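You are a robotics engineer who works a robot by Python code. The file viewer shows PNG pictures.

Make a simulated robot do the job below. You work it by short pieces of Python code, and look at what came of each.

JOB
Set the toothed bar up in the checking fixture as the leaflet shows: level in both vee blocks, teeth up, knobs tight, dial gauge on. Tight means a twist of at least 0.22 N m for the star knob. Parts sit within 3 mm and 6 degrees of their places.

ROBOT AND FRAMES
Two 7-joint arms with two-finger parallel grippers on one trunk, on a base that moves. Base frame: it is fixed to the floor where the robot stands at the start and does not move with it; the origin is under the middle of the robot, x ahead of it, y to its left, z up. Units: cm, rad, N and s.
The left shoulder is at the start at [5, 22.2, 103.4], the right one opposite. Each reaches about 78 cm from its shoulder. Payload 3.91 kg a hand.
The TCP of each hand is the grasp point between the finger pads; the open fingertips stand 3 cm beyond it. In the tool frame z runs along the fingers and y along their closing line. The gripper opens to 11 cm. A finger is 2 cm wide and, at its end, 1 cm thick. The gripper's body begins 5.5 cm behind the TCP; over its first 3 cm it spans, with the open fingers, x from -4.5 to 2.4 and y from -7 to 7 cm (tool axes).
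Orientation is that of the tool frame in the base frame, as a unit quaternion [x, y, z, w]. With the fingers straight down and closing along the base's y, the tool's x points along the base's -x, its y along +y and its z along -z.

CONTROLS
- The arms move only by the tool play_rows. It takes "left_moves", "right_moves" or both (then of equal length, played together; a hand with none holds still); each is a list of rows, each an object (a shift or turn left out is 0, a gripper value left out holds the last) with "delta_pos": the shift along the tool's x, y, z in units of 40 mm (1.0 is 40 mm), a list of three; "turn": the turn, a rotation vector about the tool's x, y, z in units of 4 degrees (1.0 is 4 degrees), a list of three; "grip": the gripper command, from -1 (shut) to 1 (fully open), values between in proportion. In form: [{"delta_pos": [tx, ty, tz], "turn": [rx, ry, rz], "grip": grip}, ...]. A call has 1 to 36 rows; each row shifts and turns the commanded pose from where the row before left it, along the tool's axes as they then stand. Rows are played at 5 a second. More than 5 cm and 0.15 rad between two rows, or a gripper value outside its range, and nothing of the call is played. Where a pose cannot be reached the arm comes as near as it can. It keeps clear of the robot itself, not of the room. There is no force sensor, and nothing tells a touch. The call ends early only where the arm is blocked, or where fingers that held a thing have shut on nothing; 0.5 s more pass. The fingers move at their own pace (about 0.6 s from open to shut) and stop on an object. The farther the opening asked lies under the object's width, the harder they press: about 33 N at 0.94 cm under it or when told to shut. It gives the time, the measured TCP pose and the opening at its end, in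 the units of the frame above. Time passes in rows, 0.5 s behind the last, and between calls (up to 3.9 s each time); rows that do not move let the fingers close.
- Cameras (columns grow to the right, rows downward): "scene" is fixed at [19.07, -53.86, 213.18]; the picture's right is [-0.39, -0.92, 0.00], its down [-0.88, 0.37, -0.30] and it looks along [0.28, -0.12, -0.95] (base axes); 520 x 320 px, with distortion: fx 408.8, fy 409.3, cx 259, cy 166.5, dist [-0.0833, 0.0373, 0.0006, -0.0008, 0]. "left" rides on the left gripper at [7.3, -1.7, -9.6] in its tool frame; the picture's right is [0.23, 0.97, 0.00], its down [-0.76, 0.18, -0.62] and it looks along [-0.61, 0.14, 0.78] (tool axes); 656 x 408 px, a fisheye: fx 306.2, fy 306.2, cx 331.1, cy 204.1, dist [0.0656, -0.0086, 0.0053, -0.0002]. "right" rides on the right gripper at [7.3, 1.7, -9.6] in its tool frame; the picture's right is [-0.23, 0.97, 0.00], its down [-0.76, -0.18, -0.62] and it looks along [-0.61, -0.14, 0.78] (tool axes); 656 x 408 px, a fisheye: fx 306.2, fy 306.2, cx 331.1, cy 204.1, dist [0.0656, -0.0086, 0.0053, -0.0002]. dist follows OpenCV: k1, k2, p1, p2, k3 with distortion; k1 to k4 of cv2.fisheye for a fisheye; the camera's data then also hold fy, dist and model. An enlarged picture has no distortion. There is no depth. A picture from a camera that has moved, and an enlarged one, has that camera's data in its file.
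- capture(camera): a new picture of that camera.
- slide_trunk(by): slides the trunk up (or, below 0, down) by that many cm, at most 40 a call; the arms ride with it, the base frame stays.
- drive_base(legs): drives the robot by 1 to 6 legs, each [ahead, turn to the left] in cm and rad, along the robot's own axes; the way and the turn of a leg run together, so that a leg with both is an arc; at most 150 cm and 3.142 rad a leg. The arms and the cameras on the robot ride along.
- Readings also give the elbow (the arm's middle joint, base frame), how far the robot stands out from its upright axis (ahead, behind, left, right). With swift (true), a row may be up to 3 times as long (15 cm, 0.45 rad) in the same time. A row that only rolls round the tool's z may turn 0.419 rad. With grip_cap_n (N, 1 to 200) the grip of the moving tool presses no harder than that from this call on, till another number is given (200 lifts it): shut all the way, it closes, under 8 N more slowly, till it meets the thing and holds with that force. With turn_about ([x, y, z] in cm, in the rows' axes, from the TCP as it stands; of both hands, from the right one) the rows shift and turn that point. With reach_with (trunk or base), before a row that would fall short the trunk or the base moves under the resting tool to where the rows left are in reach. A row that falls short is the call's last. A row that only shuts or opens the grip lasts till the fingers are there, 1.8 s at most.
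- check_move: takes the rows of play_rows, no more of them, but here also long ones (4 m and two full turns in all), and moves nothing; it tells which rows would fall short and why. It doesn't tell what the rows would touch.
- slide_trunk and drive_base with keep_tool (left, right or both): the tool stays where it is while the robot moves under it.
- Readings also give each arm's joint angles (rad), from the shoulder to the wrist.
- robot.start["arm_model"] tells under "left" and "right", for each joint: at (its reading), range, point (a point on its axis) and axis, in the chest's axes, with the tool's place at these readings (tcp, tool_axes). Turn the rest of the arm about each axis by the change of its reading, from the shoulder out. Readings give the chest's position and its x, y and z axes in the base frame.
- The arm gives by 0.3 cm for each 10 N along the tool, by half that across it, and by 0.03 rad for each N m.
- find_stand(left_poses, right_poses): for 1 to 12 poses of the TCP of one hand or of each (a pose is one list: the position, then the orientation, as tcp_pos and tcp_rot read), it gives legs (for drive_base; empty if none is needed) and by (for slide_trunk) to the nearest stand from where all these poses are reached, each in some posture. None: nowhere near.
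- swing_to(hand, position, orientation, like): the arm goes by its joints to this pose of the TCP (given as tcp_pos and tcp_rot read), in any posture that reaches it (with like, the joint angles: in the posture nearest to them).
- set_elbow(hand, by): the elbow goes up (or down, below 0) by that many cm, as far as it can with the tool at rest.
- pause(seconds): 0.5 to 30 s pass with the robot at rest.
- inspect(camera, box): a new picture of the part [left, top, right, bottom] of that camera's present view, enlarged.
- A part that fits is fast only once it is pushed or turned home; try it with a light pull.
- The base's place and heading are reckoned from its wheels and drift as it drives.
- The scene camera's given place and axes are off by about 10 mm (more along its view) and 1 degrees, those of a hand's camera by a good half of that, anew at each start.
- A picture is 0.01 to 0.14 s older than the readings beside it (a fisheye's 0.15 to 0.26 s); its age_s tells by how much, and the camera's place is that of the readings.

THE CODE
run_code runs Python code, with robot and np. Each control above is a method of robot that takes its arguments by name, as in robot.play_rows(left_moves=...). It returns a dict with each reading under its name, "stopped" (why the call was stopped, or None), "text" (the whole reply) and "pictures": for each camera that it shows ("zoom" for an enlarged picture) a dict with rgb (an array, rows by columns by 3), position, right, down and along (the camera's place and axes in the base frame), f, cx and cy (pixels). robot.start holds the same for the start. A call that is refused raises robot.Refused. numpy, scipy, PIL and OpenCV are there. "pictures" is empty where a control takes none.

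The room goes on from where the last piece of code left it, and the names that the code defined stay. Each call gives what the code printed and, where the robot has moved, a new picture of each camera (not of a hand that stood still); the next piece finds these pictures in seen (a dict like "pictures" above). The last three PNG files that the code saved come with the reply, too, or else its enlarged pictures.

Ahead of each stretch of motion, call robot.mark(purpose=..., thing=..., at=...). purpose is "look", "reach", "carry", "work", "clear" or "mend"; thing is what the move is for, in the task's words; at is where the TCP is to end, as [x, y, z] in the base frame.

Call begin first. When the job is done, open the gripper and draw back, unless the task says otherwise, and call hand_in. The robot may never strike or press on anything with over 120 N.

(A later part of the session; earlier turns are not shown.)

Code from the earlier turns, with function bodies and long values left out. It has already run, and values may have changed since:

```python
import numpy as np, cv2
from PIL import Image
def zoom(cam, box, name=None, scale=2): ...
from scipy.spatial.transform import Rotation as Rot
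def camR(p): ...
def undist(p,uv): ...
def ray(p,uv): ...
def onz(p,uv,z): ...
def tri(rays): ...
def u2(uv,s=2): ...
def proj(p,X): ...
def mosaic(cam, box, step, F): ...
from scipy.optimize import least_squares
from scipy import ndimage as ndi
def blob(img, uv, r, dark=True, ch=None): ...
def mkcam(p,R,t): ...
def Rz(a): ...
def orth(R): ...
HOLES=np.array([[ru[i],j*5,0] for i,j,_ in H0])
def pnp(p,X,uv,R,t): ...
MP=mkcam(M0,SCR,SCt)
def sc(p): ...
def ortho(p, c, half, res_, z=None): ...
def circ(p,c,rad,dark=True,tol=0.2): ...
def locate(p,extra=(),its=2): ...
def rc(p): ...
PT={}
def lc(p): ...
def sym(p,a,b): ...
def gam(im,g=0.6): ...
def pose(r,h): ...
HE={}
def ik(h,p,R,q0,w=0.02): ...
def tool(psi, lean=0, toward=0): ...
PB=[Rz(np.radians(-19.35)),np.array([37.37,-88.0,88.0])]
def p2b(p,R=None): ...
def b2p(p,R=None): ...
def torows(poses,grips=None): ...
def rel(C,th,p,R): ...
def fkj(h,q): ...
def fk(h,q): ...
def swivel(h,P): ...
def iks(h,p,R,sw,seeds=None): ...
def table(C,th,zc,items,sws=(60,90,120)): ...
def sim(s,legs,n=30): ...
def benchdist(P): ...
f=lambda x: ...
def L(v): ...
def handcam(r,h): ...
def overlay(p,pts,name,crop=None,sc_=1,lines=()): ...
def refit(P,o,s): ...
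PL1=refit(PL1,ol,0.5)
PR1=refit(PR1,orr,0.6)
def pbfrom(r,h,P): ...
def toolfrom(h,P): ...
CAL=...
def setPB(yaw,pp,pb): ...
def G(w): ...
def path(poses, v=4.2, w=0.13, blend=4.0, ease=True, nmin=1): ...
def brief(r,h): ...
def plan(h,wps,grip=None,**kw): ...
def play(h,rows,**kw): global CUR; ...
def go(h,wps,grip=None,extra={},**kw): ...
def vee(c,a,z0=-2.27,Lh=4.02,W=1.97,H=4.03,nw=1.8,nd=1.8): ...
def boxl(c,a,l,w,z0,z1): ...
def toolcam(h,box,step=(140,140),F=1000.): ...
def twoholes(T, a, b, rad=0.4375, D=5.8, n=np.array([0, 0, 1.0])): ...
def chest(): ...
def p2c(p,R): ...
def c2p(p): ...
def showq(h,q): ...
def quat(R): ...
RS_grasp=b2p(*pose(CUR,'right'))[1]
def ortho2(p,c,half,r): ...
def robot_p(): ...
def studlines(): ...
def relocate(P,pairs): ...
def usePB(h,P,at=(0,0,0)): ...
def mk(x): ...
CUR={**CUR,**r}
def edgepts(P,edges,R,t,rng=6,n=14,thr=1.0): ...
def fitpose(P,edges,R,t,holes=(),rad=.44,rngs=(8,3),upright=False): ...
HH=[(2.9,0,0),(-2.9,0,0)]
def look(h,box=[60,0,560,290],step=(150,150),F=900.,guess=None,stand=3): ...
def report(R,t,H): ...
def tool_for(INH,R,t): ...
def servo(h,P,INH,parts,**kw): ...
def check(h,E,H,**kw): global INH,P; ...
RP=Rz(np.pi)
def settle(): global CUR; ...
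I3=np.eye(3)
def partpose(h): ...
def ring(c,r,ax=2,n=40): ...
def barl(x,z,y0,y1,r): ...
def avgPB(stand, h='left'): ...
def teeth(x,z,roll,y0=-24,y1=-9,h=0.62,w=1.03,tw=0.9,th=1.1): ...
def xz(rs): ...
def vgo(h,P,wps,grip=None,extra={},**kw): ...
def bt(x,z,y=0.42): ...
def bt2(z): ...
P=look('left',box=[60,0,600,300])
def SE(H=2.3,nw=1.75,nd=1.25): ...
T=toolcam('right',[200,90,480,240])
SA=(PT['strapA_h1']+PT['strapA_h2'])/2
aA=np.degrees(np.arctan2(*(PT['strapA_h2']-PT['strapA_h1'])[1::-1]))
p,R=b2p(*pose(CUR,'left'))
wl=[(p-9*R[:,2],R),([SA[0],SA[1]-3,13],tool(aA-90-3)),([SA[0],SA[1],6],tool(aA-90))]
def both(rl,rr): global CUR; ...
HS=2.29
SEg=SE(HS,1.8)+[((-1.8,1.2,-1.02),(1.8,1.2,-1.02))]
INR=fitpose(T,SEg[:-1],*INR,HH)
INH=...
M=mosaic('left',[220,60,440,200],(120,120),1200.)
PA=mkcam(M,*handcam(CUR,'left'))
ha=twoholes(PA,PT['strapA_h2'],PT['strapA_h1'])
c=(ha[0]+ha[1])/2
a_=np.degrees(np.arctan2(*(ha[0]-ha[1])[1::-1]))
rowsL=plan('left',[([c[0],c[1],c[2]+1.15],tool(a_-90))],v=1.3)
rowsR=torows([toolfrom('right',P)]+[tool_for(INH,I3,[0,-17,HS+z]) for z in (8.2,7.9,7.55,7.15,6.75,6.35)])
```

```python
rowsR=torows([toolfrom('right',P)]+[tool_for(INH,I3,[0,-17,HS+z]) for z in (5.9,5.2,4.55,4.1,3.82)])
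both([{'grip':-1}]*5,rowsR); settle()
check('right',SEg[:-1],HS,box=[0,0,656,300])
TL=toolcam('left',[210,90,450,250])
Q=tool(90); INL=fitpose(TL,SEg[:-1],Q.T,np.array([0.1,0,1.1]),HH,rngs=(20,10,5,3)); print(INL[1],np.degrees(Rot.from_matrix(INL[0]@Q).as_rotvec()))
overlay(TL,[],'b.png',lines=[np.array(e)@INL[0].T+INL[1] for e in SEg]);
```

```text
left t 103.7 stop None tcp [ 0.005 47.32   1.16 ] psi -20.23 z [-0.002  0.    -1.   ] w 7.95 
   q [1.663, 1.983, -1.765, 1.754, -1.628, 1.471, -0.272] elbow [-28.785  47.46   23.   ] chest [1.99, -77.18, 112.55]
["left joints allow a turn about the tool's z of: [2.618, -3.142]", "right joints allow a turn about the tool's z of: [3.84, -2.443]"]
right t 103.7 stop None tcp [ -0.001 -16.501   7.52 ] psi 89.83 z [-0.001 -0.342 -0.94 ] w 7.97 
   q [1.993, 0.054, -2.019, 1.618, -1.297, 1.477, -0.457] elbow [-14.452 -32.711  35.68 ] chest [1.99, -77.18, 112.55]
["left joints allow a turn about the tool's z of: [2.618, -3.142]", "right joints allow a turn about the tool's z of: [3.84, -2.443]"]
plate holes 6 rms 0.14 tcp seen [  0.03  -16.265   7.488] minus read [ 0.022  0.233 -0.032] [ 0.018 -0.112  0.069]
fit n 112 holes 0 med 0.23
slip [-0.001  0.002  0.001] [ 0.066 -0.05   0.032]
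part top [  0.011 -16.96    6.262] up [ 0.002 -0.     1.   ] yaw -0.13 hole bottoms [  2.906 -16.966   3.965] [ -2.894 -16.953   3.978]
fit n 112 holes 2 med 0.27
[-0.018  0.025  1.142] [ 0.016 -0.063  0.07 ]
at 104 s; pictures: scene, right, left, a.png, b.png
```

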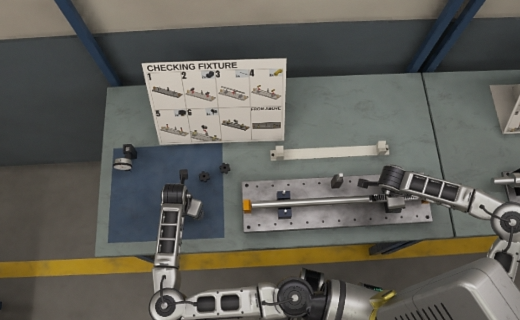

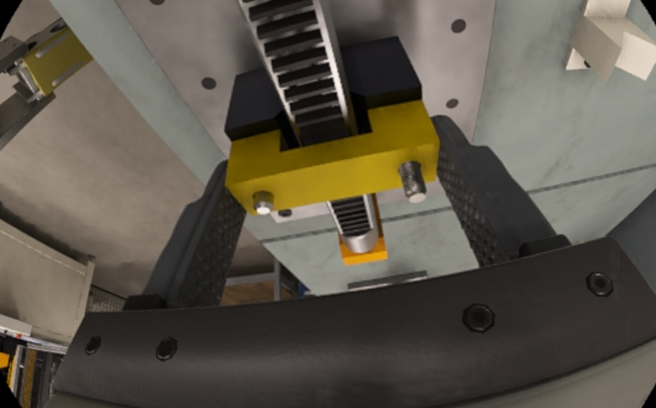

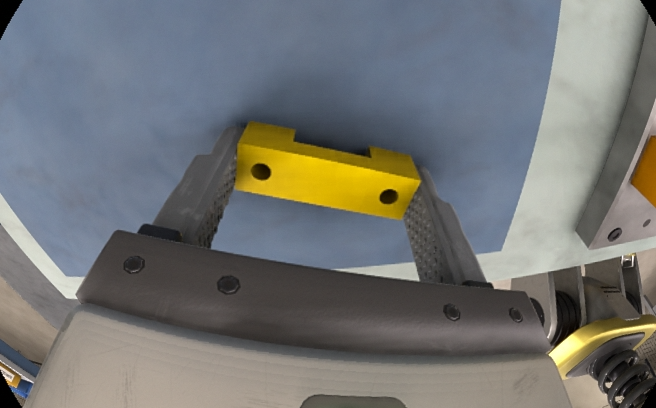

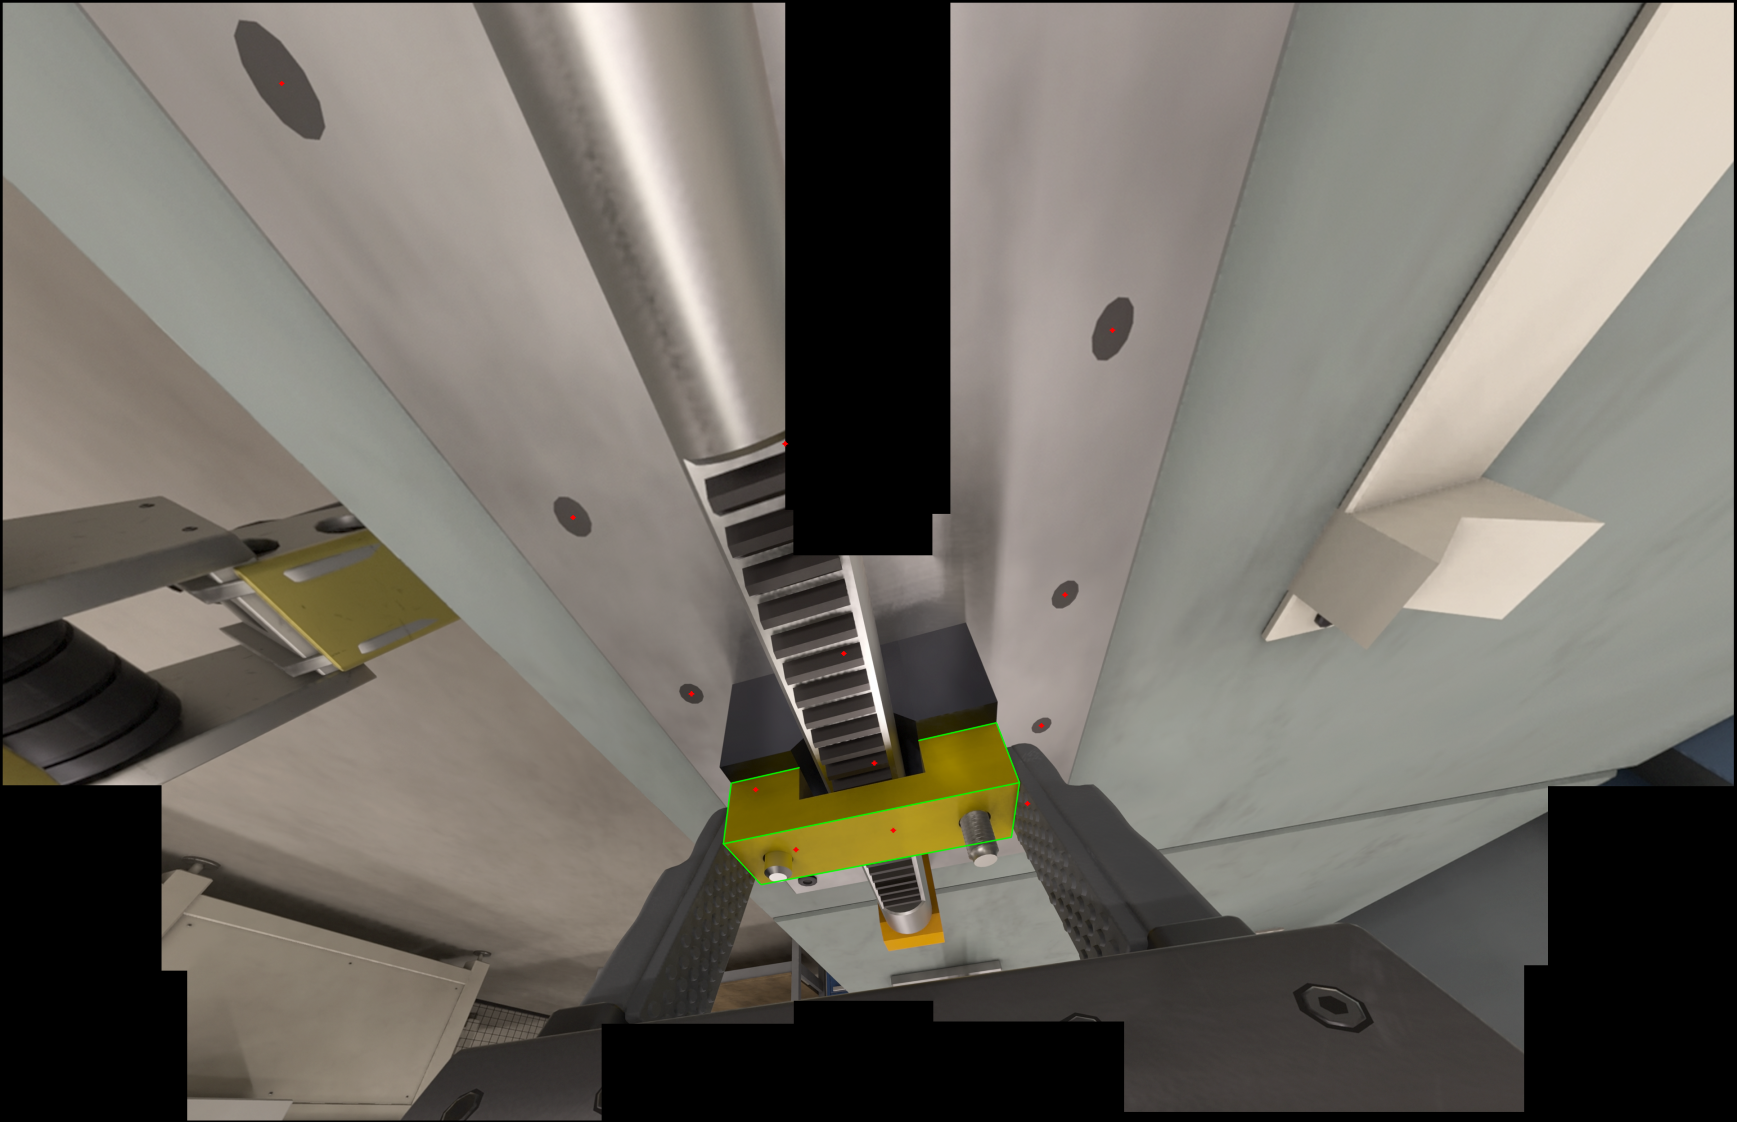

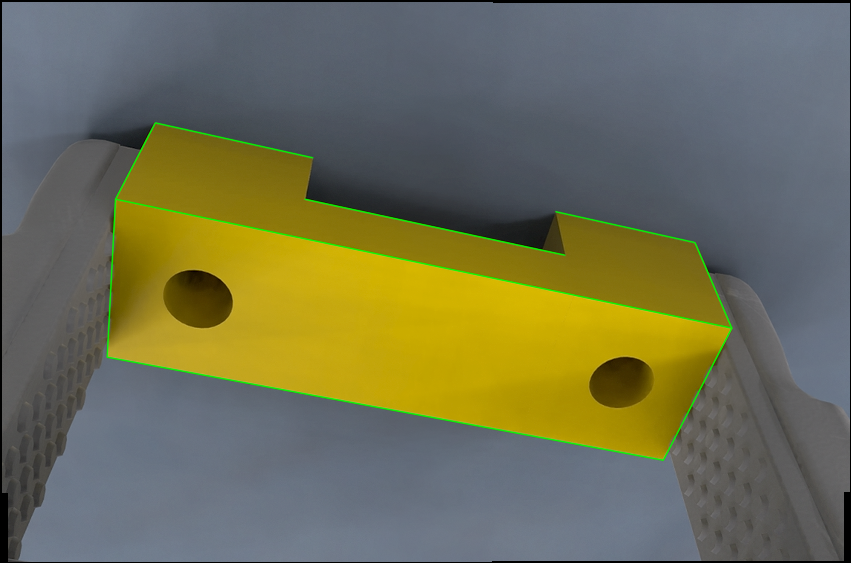

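```python
p,R=b2p(*pose(CUR,'right')); pl,Rl_=b2p(*pose(CUR,'left'))
robot.mark(purpose='clear',thing='yellow clamp strap',at=L(p2b([-12,-40,20])))
play('right',[{'grip':G(10)}])
rowsR=plan('right',[(p+[0,0,8],R),([-12,-40,20],tool(110))],v=3.6,blend=3)
rowsL=plan('left',[(pl+[0,0,7],Rl_),([0,36,13.5],tool(-45)),tool_for(INL,RP,[0,17.5,13]),tool_for(INL,RP,[0,17,10.7])],v=3.6,blend=2.5)
robot.mark(purpose='carry',thing='second yellow clamp strap',at=L(p2b(tool_for(INL,RP,[0,17,6.3])[0])))
if both(rowsL,rowsR):
    settle(); INH=INL; check('left',SEg[:-1],HS,box=[0,0,656,300])
```

```text
right t 104.8 stop None tcp [ -0.052 -16.508   7.39 ] psi 90.01 z [-0.001 -0.343 -0.939] w 9.98 
   q [1.991, 0.052, -2.021, 1.618, -1.297, 1.475, -0.456] elbow [-14.313 -32.78   36.06 ] chest [2.01, -77.19, 112.54]
["right joints allow a turn about the tool's z of: [3.84, -2.443]"]
left t 108.0 stop None tcp [ 0.03  16.981 11.72 ] psi -89.97 z [ 0.003  0.    -1.   ] w 7.95 
   q [1.623, 1.365, -1.372, 2.276, -1.4, 1.754, -0.34] elbow [-11.231  42.805  25.34 ] chest [1.98, -77.04, 112.37]
["left joints allow a turn about the tool's z of: [2.618, -3.316]", "right joints allow a turn about the tool's z of: [4.538, -1.571]"]
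right t 108.0 stop None tcp [-12.006 -39.981  19.91 ] psi 109.48 z [-0.002  0.001 -1.   ] w 9.98 
   q [2.255, 1.115, -1.887, 1.972, -1.18, 1.74, -1.372] elbow [-37.19  -52.915  33.02 ] chest [1.98, -77.04, 112.37]
["left joints allow a turn about the tool's z of: [2.618, -3.316]", "right joints allow a turn about the tool's z of: [4.538, -1.571]"]
plate holes 8 rms 0.18 tcp seen [ 0.041 16.884 11.789] minus read [ 0.008 -0.119  0.03 ] [ 0.167  0.135 -0.062]
fit n 112 holes 2 med 0.19
slip [0.002 0.002 0.002] [0.149 0.407 0.093]
part top [ 0.014 16.904 10.646] up [-0.003  0.003  1.   ] yaw 179.90 hole bottoms [-2.879 16.903  8.346] [ 2.921 16.892  8.365]
at 109 s; pictures: scene, right, left, a.png
```

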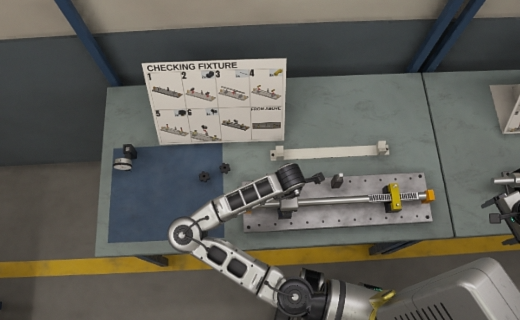

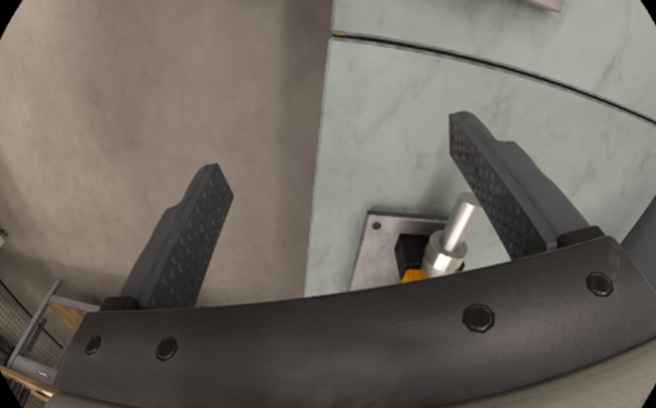

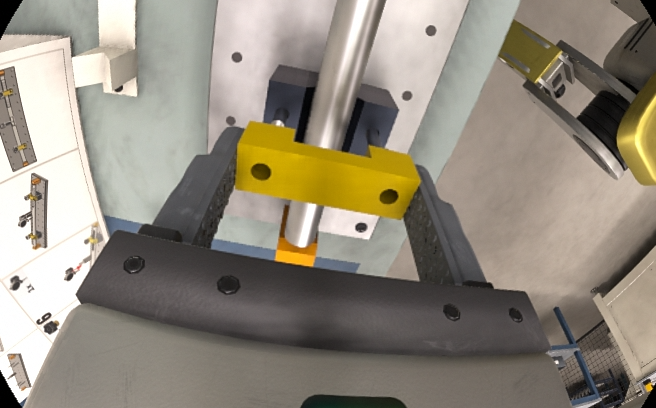

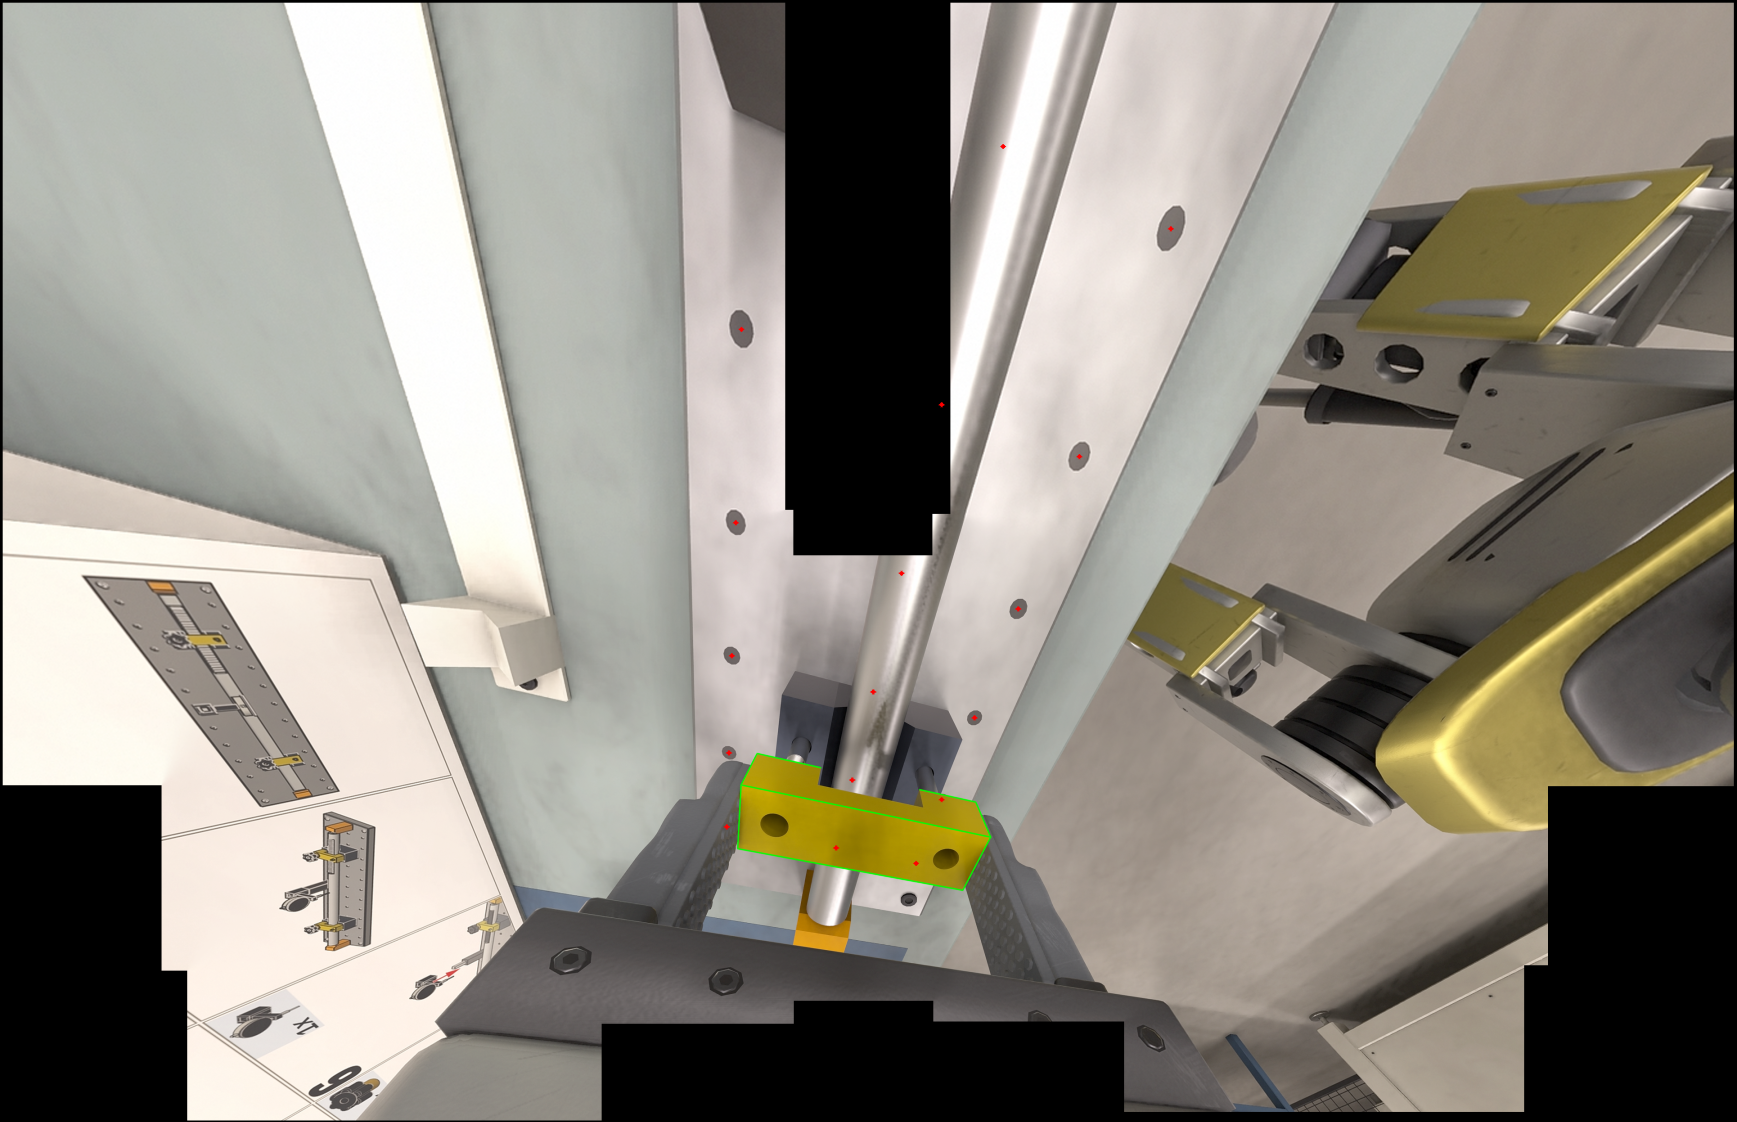

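```python
servo('left',P,INH,[(RP,[0,17,HS+z]) for z in (8.2,7.9,7.55,7.15,6.75,6.35)]); settle()
check('left',SEg[:-1],HS,box=[0,0,656,300]); R_,t_=partpose('left')
if abs(t_[2]-HS-6.35)<0.2 and R_[2,2]>0.9998:
    servo('left',P,INH,[(RP,[0,17,HS+z]) for z in (5.9,5.2,4.55,4.1,3.82)]); settle()
    check('left',SEg[:-1],HS,box=[0,0,656,300])
# knobs, from the earlier pictures
ims=[]
for k in ('knob1','knob2'):
    ims.append(np.hstack([gam(ortho(Q_,PT[k],3,0.015)[0],.6) for Q_ in (MP,PR1,PL1)]))
Image.fromarray(np.vstack(ims)).save('b.png')
```

```text
left t 110.2 stop None tcp [-0.038 17.243  9.72 ] psi -89.88 z [ 0.003  0.    -1.   ] w 7.95 
   q [1.576, 1.384, -1.398, 2.292, -1.454, 1.703, -0.349] elbow [-11.695  43.271  24.94 ] chest [1.98, -77.05, 112.37]
["left joints allow a turn about the tool's z of: [2.618, -3.316]"]
plate holes 7 rms 0.18 tcp seen [ 0.007 17.048  9.8  ] minus read [ 0.044 -0.195  0.091] [0.143 0.097 0.002]
fit n 112 holes 2 med 0.19
slip [-0.001 -0.     0.001] [-0.013  0.017 -0.006]
part top [-0.019 17.068  8.656] up [-0.004  0.003  1.   ] yaw 179.97 hole bottoms [-2.91  17.062  6.355] [ 2.889 17.059  6.377]
left t 112.0 stop None tcp [-0.005 17.022  7.49 ] psi -89.88 z [-0.001  0.006 -1.   ] w 7.95 
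   q [1.595, 1.384, -1.515, 2.299, -1.517, 1.634, -0.349] elbow [-11.966  43.137  24.54 ] chest [1.94, -77.04, 112.37]
["left joints allow a turn about the tool's z of: [2.618, -3.316]"]
plate holes 8 rms 0.17 tcp seen [ 0.045 16.934  7.41 ] minus read [ 0.037 -0.082 -0.079] [0.114 0.011 0.031]
fit n 111 holes 0 med 0.07
slip [ 0.     0.001 -0.001] [ 0.04  -0.061 -0.005]
part top [ 0.013 16.963  6.267] up [-0.    -0.006  1.   ] yaw 180.00 hole bottoms [-2.887 16.978  3.977] [ 2.913 16.978  3.978]
at 113 s; pictures: scene, left, a.png, b.png
```

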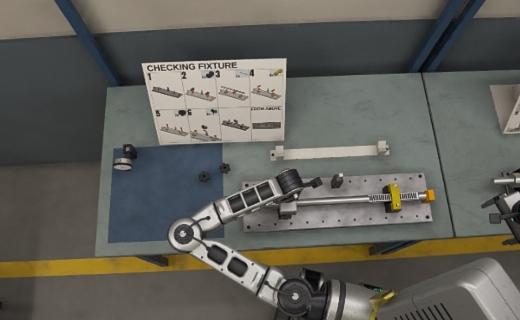

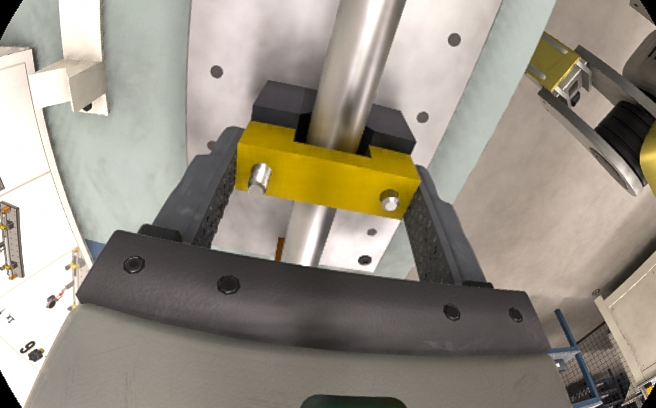

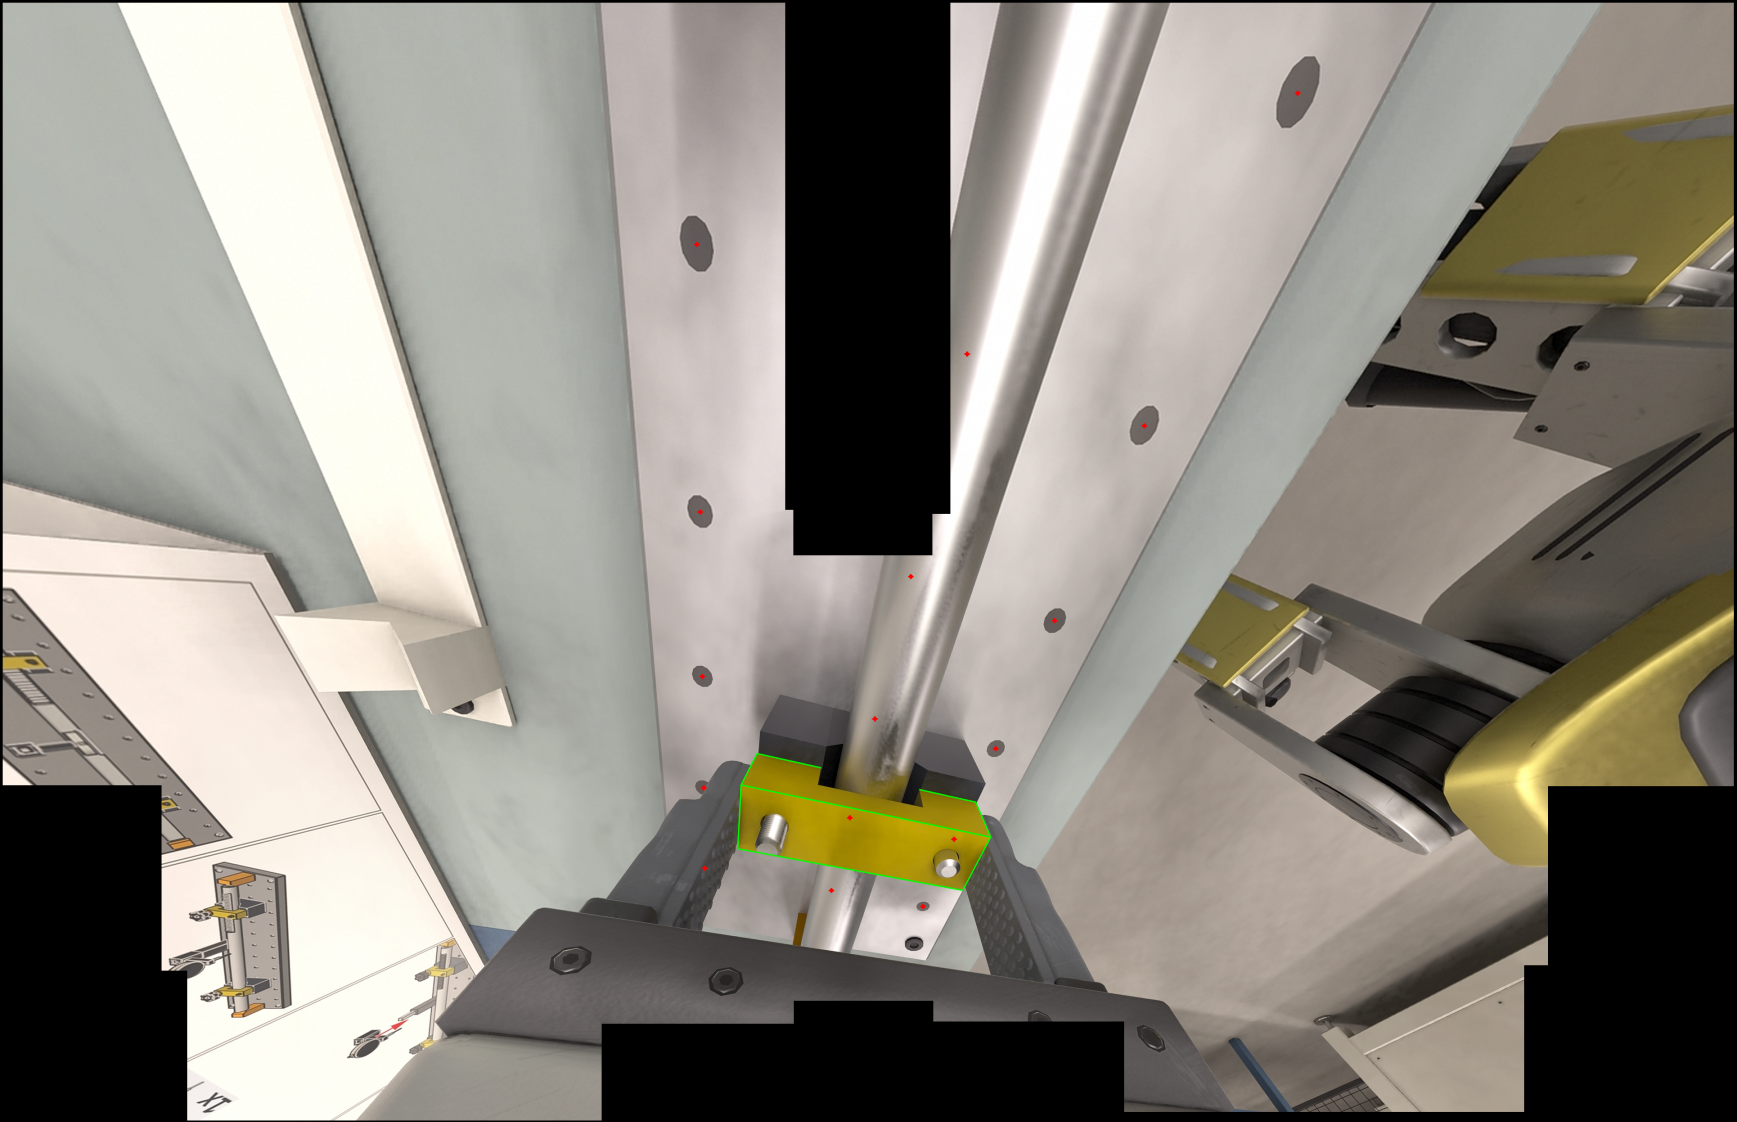

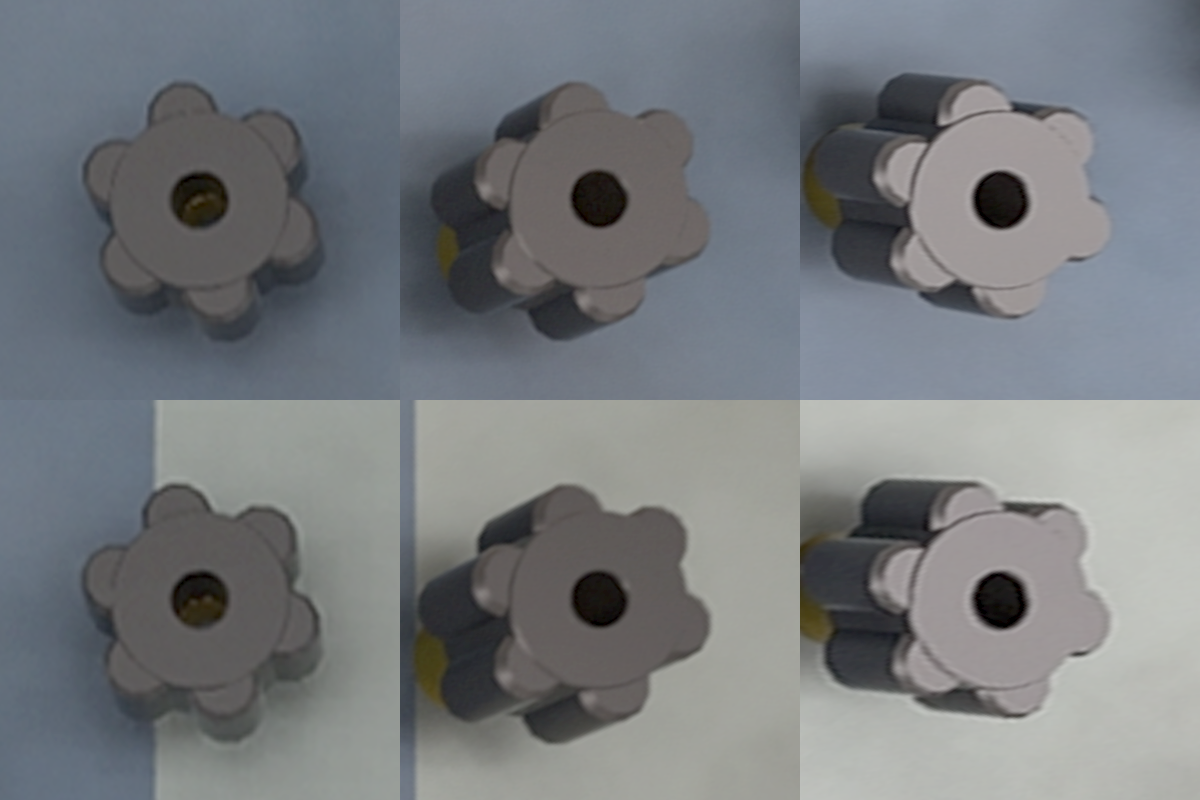

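```python
avgPB(3)
robot.mark(purpose='clear',thing='second yellow clamp strap',at=L(p2b([0,17,13])))
play('left',[{'grip':G(9.4)}])
K=PT['knob2']; p,R=b2p(*pose(CUR,'left'))
rows=plan('left',[(p+[0,0,5.5],R),([K[0]-1,K[1]-1.5,11],tool(8)),([K[0],K[1],5.8],tool(16.5))],v=3.5,w=0.14,blend=2.2)
for i,r_ in enumerate(rows): r_['grip']=G(9.4) if i<5 else G(5.4)
c=robot.check_move(left_moves=rows+[{'delta_pos':[0,0,1.05]}])['text']; print(len(rows),c)
if 'every row' in c:
    robot.mark(purpose='reach',thing='star knob',at=L(p2b([K[0],K[1],1.6])))
    play('left',rows); settle()
    M=mosaic('left',[260,60,400,200],(140,140),1300.); PK=mkcam(M,*handcam(CUR,'left'))
    b=circ(PK,K,.435); print(b)
    Image.fromarray(gam(ortho(PK,b[0],3,0.008)[0],.6)).save('a.png')
```

```text
[-18.77 -18.9  -18.57 -18.55 -18.67 -18.68 -18.68 -18.59 -18.65 -18.61 -18.68 -18.7 ] [ 39.438 -87.804  88.007] [array([-0.08, -0.1 ,  0.01]), array([-0.04, -0.08, -0.01]), array([ 0.16, -0.01,  0.04]), array([-0.02, -0.12, -0.06]), array([-0.07, -0.  , -0.06]), array([-0.22, -0.06, -0.02]), array([0.05, 0.06, 0.02]), array([ 0.13,  0.07, -0.03]), array([ 0.16, -0.06,  0.15]), array([ 0.  ,  0.09, -0.03]), array([-0.04,  0.16, -0.09]), array([-0.03,  0.05,  0.08])]
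left t 113.1 stop None tcp [-0.047 16.983  7.253] psi -89.88 z [-0.003  0.01  -1.   ] w 9.45 
   q [1.592, 1.384, -1.517, 2.299, -1.52, 1.632, -0.347] elbow [-12.027  43.155  24.583] chest [1.97, -77.05, 112.36]
["left joints allow a turn about the tool's z of: [2.618, -3.316]"]
17 every row is in reach
left t 117.0 stop None tcp [13.795 35.245  5.733] psi 16.95 z [ 0.001 -0.002 -1.   ] w 5.46 
   q [1.466, 1.457, -1.443, 1.538, -1.581, 1.593, 0.677] elbow [-13.493  44.37   23.813] chest [1.97, -77.05, 112.36]
["left joints allow a turn about the tool's z of: [3.665, -2.269]"]
(array([13.633, 35.029,  0.067]), 0.8943436870574951, 0.12269442646288453, 4.617195129394531)
at 117 s; pictures: scene, left, a.png
```

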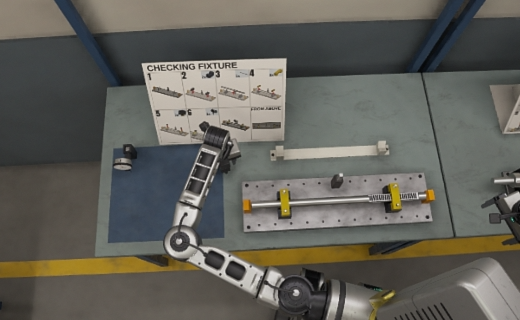

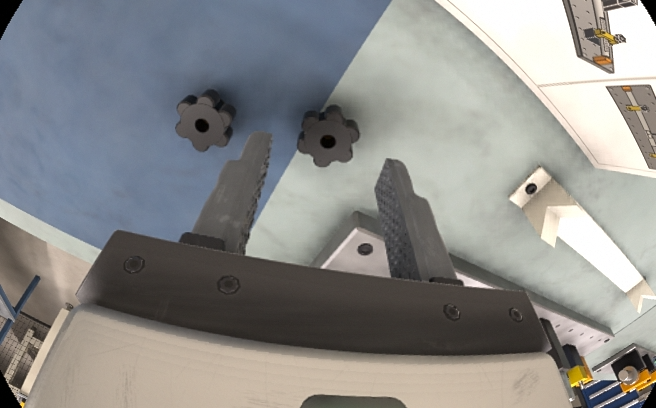

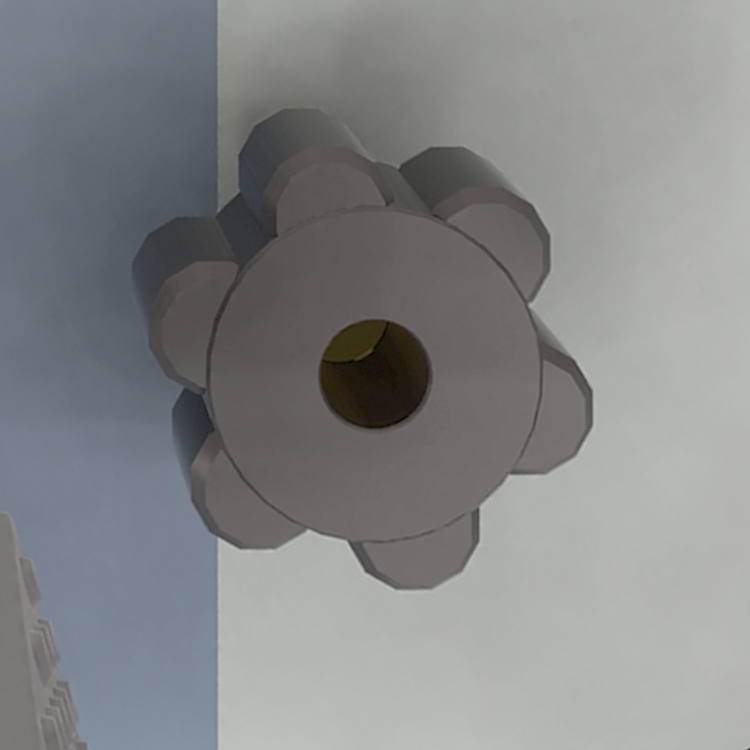

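```python
M=mosaic('left',[160,60,400,200],(130,130),1300.); PK=mkcam(M,*handcam(CUR,'left'))
kk=twoholes(PK,PT['knob2']-[.15,.1,0],PT['knob1']-[.15,.1,0],D=np.linalg.norm(PT['knob2']-PT['knob1']))
c=kk[0]
if np.linalg.norm(c-K)<0.45:
    go('left',[(c+[0,0,1.5],tool(15.5))],v=1.6); settle()
    T=toolcam('left',[260,110,400,250],F=1300.); b=circ(T,np.array([0,0,1.5]),.44); print(b)
    if b is not None and np.linalg.norm(b[0][:2])<0.4:
        play('left',[{'grip':-1}]); settle()
        T=toolcam('left',[260,110,400,250],F=1300.); print(circ(T,np.array([0,0,1.5]),.44))
        Image.fromarray(gam(T['rgb'],.6)).save('a.png')
```

```text
holes [13.652 35.038  0.112] [11.119 41.813  0.111] centre [12.386 38.426  0.111] ang -69.50 dia 0.892 0.886
left t 118.7 stop None tcp [13.616 34.9    1.653] psi 15.46 z [-0.002 -0.001 -1.   ] w 5.46 
   q [1.384, 1.452, -1.484, 1.543, -1.588, 1.473, 0.663] elbow [-13.248  44.02   23.403] chest [1.98, -77.05, 112.36]
["left joints allow a turn about the tool's z of: [3.665, -2.269]"]
   rows 5 err [-0.037 -0.139  0.041] [-0.034  0.109 -0.037]
(array([ 0.067, -0.072,  1.5  ]), 0.8705810877482096, 0.1529529399856717, 4.045179843902588)
left t 120.2 stop None tcp [13.625 34.903  1.673] psi 15.58 z [ 0.001 -0.002 -1.   ] w 3.26 
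   q [1.384, 1.452, -1.482, 1.543, -1.587, 1.473, 0.663] elbow [-13.248  44.02   23.403] chest [1.98, -77.05, 112.36]
["left joints allow a turn about the tool's z of: [3.665, -2.269]"]
(array([0.055, 0.002, 1.5  ]), 0.8806030451456706, 0.20865440054537815, 3.2947001457214355)
at 121 s; pictures: scene, left, a.png
```

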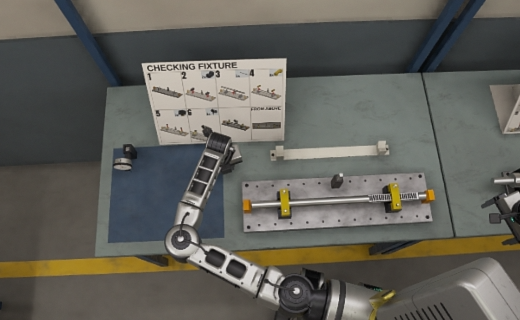

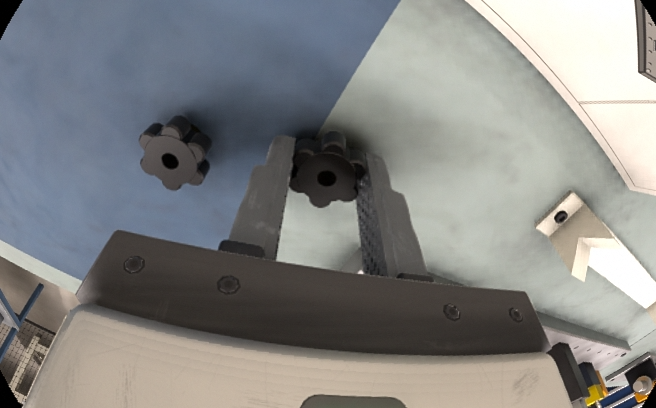

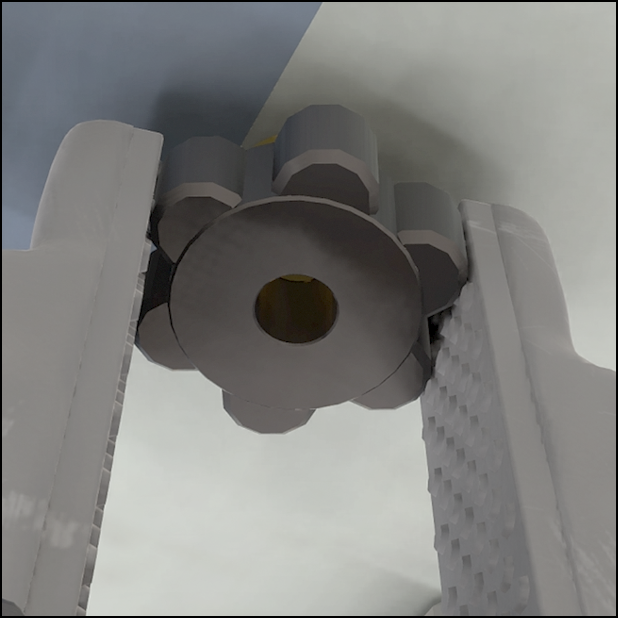

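```python
T=toolcam('left',[120,100,400,240],F=1300.)
o=T['position']; a=np.array([0.067,-0.072,1.5]); Rk=tool(15.5); b=circ(T,a+Rk.T@(PT['knob1']-PT['knob2']),.44)[0]
s=np.linalg.norm(PT['knob2']-PT['knob1'])/np.linalg.norm(a-b); print('by spacing',o+s*(a-o))
def disc(P,c,rad=1.31,w=0.09):
    # outer rim of the knob's flat top
    c=np.array(c,float); ang=np.linspace(0,2*np.pi,90,endpoint=False); rr=np.arange(rad-w,rad+w,0.003); g=P['rgb'].astype(np.float32).mean(2)
    X=c+np.stack([np.outer(np.cos(ang),rr),np.outer(np.sin(ang),rr),np.zeros((90,len(rr)))],-1); U=proj(P,X.reshape(-1,3))
    v=ndi.map_coordinates(g,[U[:,1],U[:,0]],order=1).reshape(90,-1); return ang,rr,v
im=[]
for P_,c_ in ((PK,kk[0]),(PK,kk[1]),(T,o+s*(np.array([0.055,0.002,1.5])-o))):
    im.append(gam(ortho(P_,c_,2,0.008)[0],.6)); cv2.circle(im[-1],(int(249.5*16),int(249.5*16)),int(1.32/0.008*16),(0,255,0),1,cv2.LINE_AA,4)
Image.fromarray(np.hstack(im)).save('a.png')
KIN=o+s*(np.array([0.055,0.002,1.5])-o); print(KIN)
HK=2.35
def kt(y,zb,psi): R=tool(psi); return np.array([2.9,y,zb+HK])-R@KIN,R
p,R=b2p(*pose(CUR,'left'))
wps=[(p+[0,0,7],R),([9,24,17],tool(30)),([3.2,-15,17],tool(68)),kt(-17,8.3,70)]
rows=plan('left',wps,v=4,blend=3); print(len(rows),robot.check_move(left_moves=rows+[{'turn':[0,0,40]},{'turn':[0,0,40]}])['text'])
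```

```text
by spacing [ 0.018 -0.061  1.576]
[0.006 0.013 1.576]
19 every row is in reach
at 121 s; pictures: scene, a.png
```

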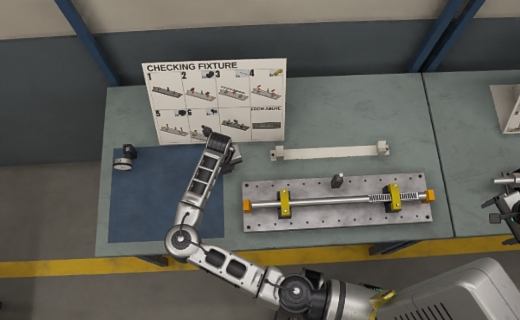

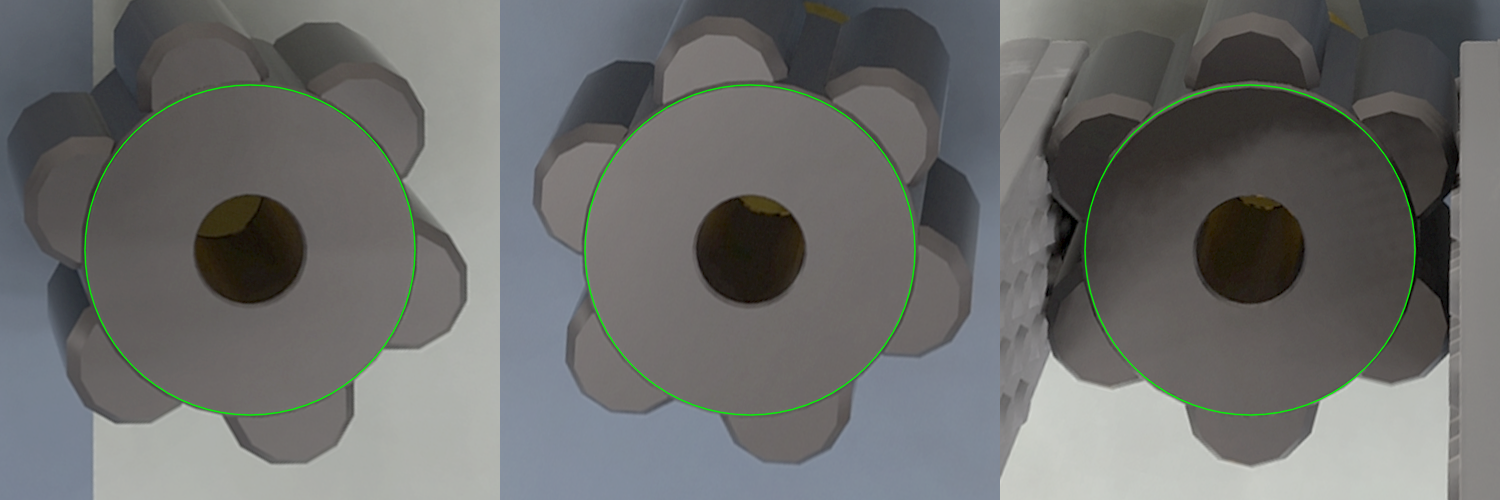

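```python
robot.mark(purpose='carry',thing='star knob',at=L(p2b(kt(-17,7.2,70)[0])))
play('left',rows); settle()
def kcheck(held=True,box=[0,0,656,300],stand=3):
    global P,KZ
    P=look('left',box=box,stand=stand); p,R=toolfrom('left',P)
    KZ=toolcam('left',[250,80,420,250],step=(170,170),F=1300.); b=circ(KZ,KIN,.44)
    k=p+R@(b[0] if b is not None else KIN)
    print('in hand',None if b is None else (b[0],round(b[1],3)),'knob bottom',k+HK*R[:,2],'axis',R[:,2],'psi %.2f'%np.degrees(np.arctan2(R[1,0],R[0,0])))
    Image.fromarray(gam(KZ['rgb'],.6)).save('a.png'); return k+HK*R[:,2]
kcheck(); overlay(P,HOLES,'b.png',sc_=0.3,lines=studlines());
```

```text
left t 124.9 stop None tcp [  2.679 -16.919  12.223] psi 69.60 z [-0.001  0.004 -1.   ] w 3.26 
   q [1.744, 0.164, -1.571, 1.447, -1.405, 1.623, 2.806] elbow [ 1.393 11.907 29.123] chest [1.97, -77.06, 112.36]
["left joints allow a turn about the tool's z of: [5.76, -0.175]"]
plate holes 7 rms 0.16 tcp seen [  2.705 -16.67   12.189] minus read [ 0.039  0.211 -0.044] [-0.312 -0.094  0.002]
in hand (array([-0.006,  0.009,  1.576]), 0.903) knob bottom [  2.713 -16.684   8.264] axis [ 0.    -0.001 -1.   ] psi 69.60
at 125 s; pictures: scene, left, a.png, b.png
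```

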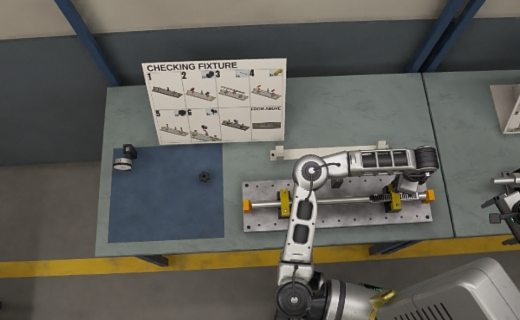

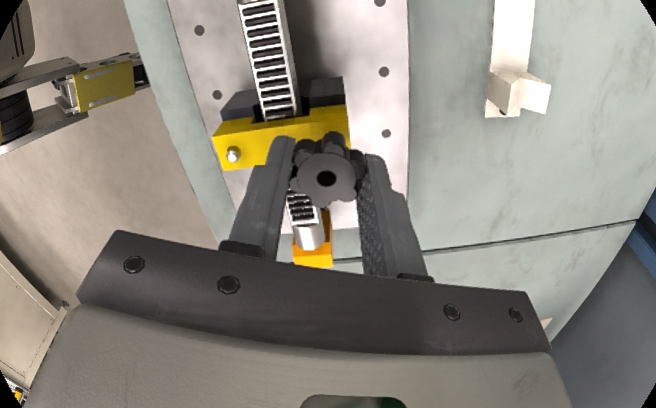

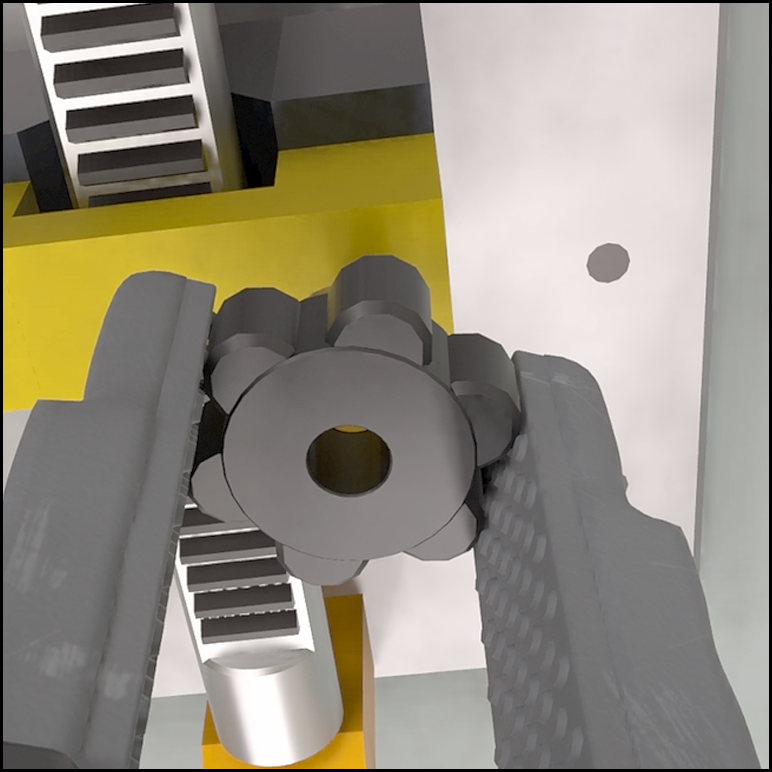

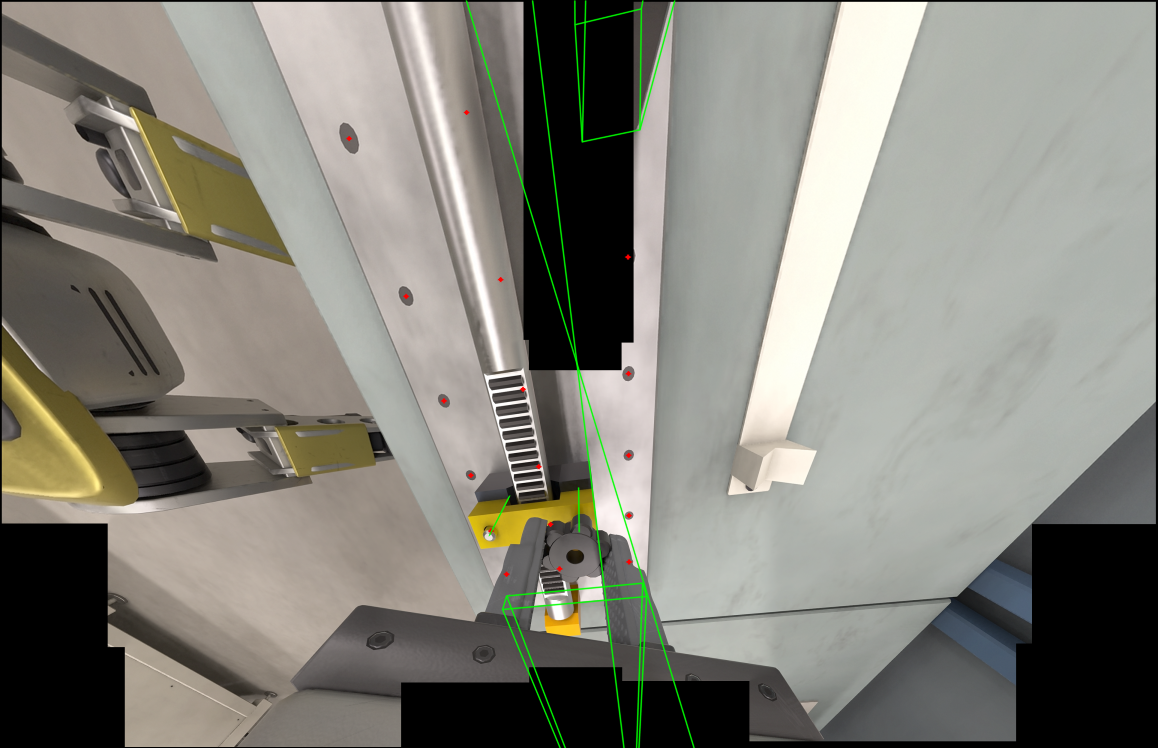

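```python
D=[(ps,c) for s,ps,c in CAL['left'] if s==3]
def res(x):
    Q=Rot.from_rotvec(x[:3]).as_matrix(); o=[]
    for (pb,Rb),(Rc,tc) in D:
        Rt=Rc@HE['left'][0].T; pt=tc-Rt@HE['left'][1]
        o+=list((Q@(pt+Rt@[x[6],x[7],0])+x[3:6]-pb)/0.07)+list(Rot.from_matrix(Q@Rt@Rot.from_rotvec([x[8],x[9],0]).as_matrix()@Rb.T).as_rotvec()/0.0015)
    return np.array(o)
s=least_squares(res,np.r_[0,0,np.radians(-18.7),PB[1],0,0,0,0]); print(np.degrees(s.x[:3]),s.x[3:8],np.degrees(s.x[8:]),s.fun.std()); print(np.sqrt(np.diag(np.linalg.inv(s.jac.T@s.jac))))
HEfit=s.x.copy()
```

```text
[ -0.003  -0.026 -18.657] [ 39.415 -87.855  88.008  -0.095  -0.025] [0.091 0.18 ] 0.9694467538140068
[0.    0.    0.    0.022 0.022 0.019 0.021 0.021 0.    0.   ]
at 125 s; pictures: none, as the robot has not moved
```

```python
KIN=np.array([-0.003,0.01,1.576])
play('left',torows([toolfrom('left',P)]+[kt(-17,z,72) for z in (8.05,7.85,7.6,7.35,7.1)])); settle()
kcheck()
```

```text
left t 126.6 stop None tcp [  2.984 -17.196  10.993] psi 72.06 z [ 0.001  0.004 -1.   ] w 3.26 
   q [1.724, 0.155, -1.588, 1.436, -1.421, 1.6, 2.843] elbow [ 1.313 11.457 28.813] chest [1.98, -77.05, 112.36]
["left joints allow a turn about the tool's z of: [5.76, -0.175]"]
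plate holes 7 rms 0.14 tcp seen [  2.868 -16.978  10.959] minus read [-0.122  0.205 -0.064] [-0.298  0.116  0.011]
in hand (array([-0.008,  0.009,  1.576]), 0.902) knob bottom [  2.872 -16.992   7.033] axis [-0.001 -0.001 -1.   ] psi 72.07
at 127 s; pictures: scene, left, a.png
```

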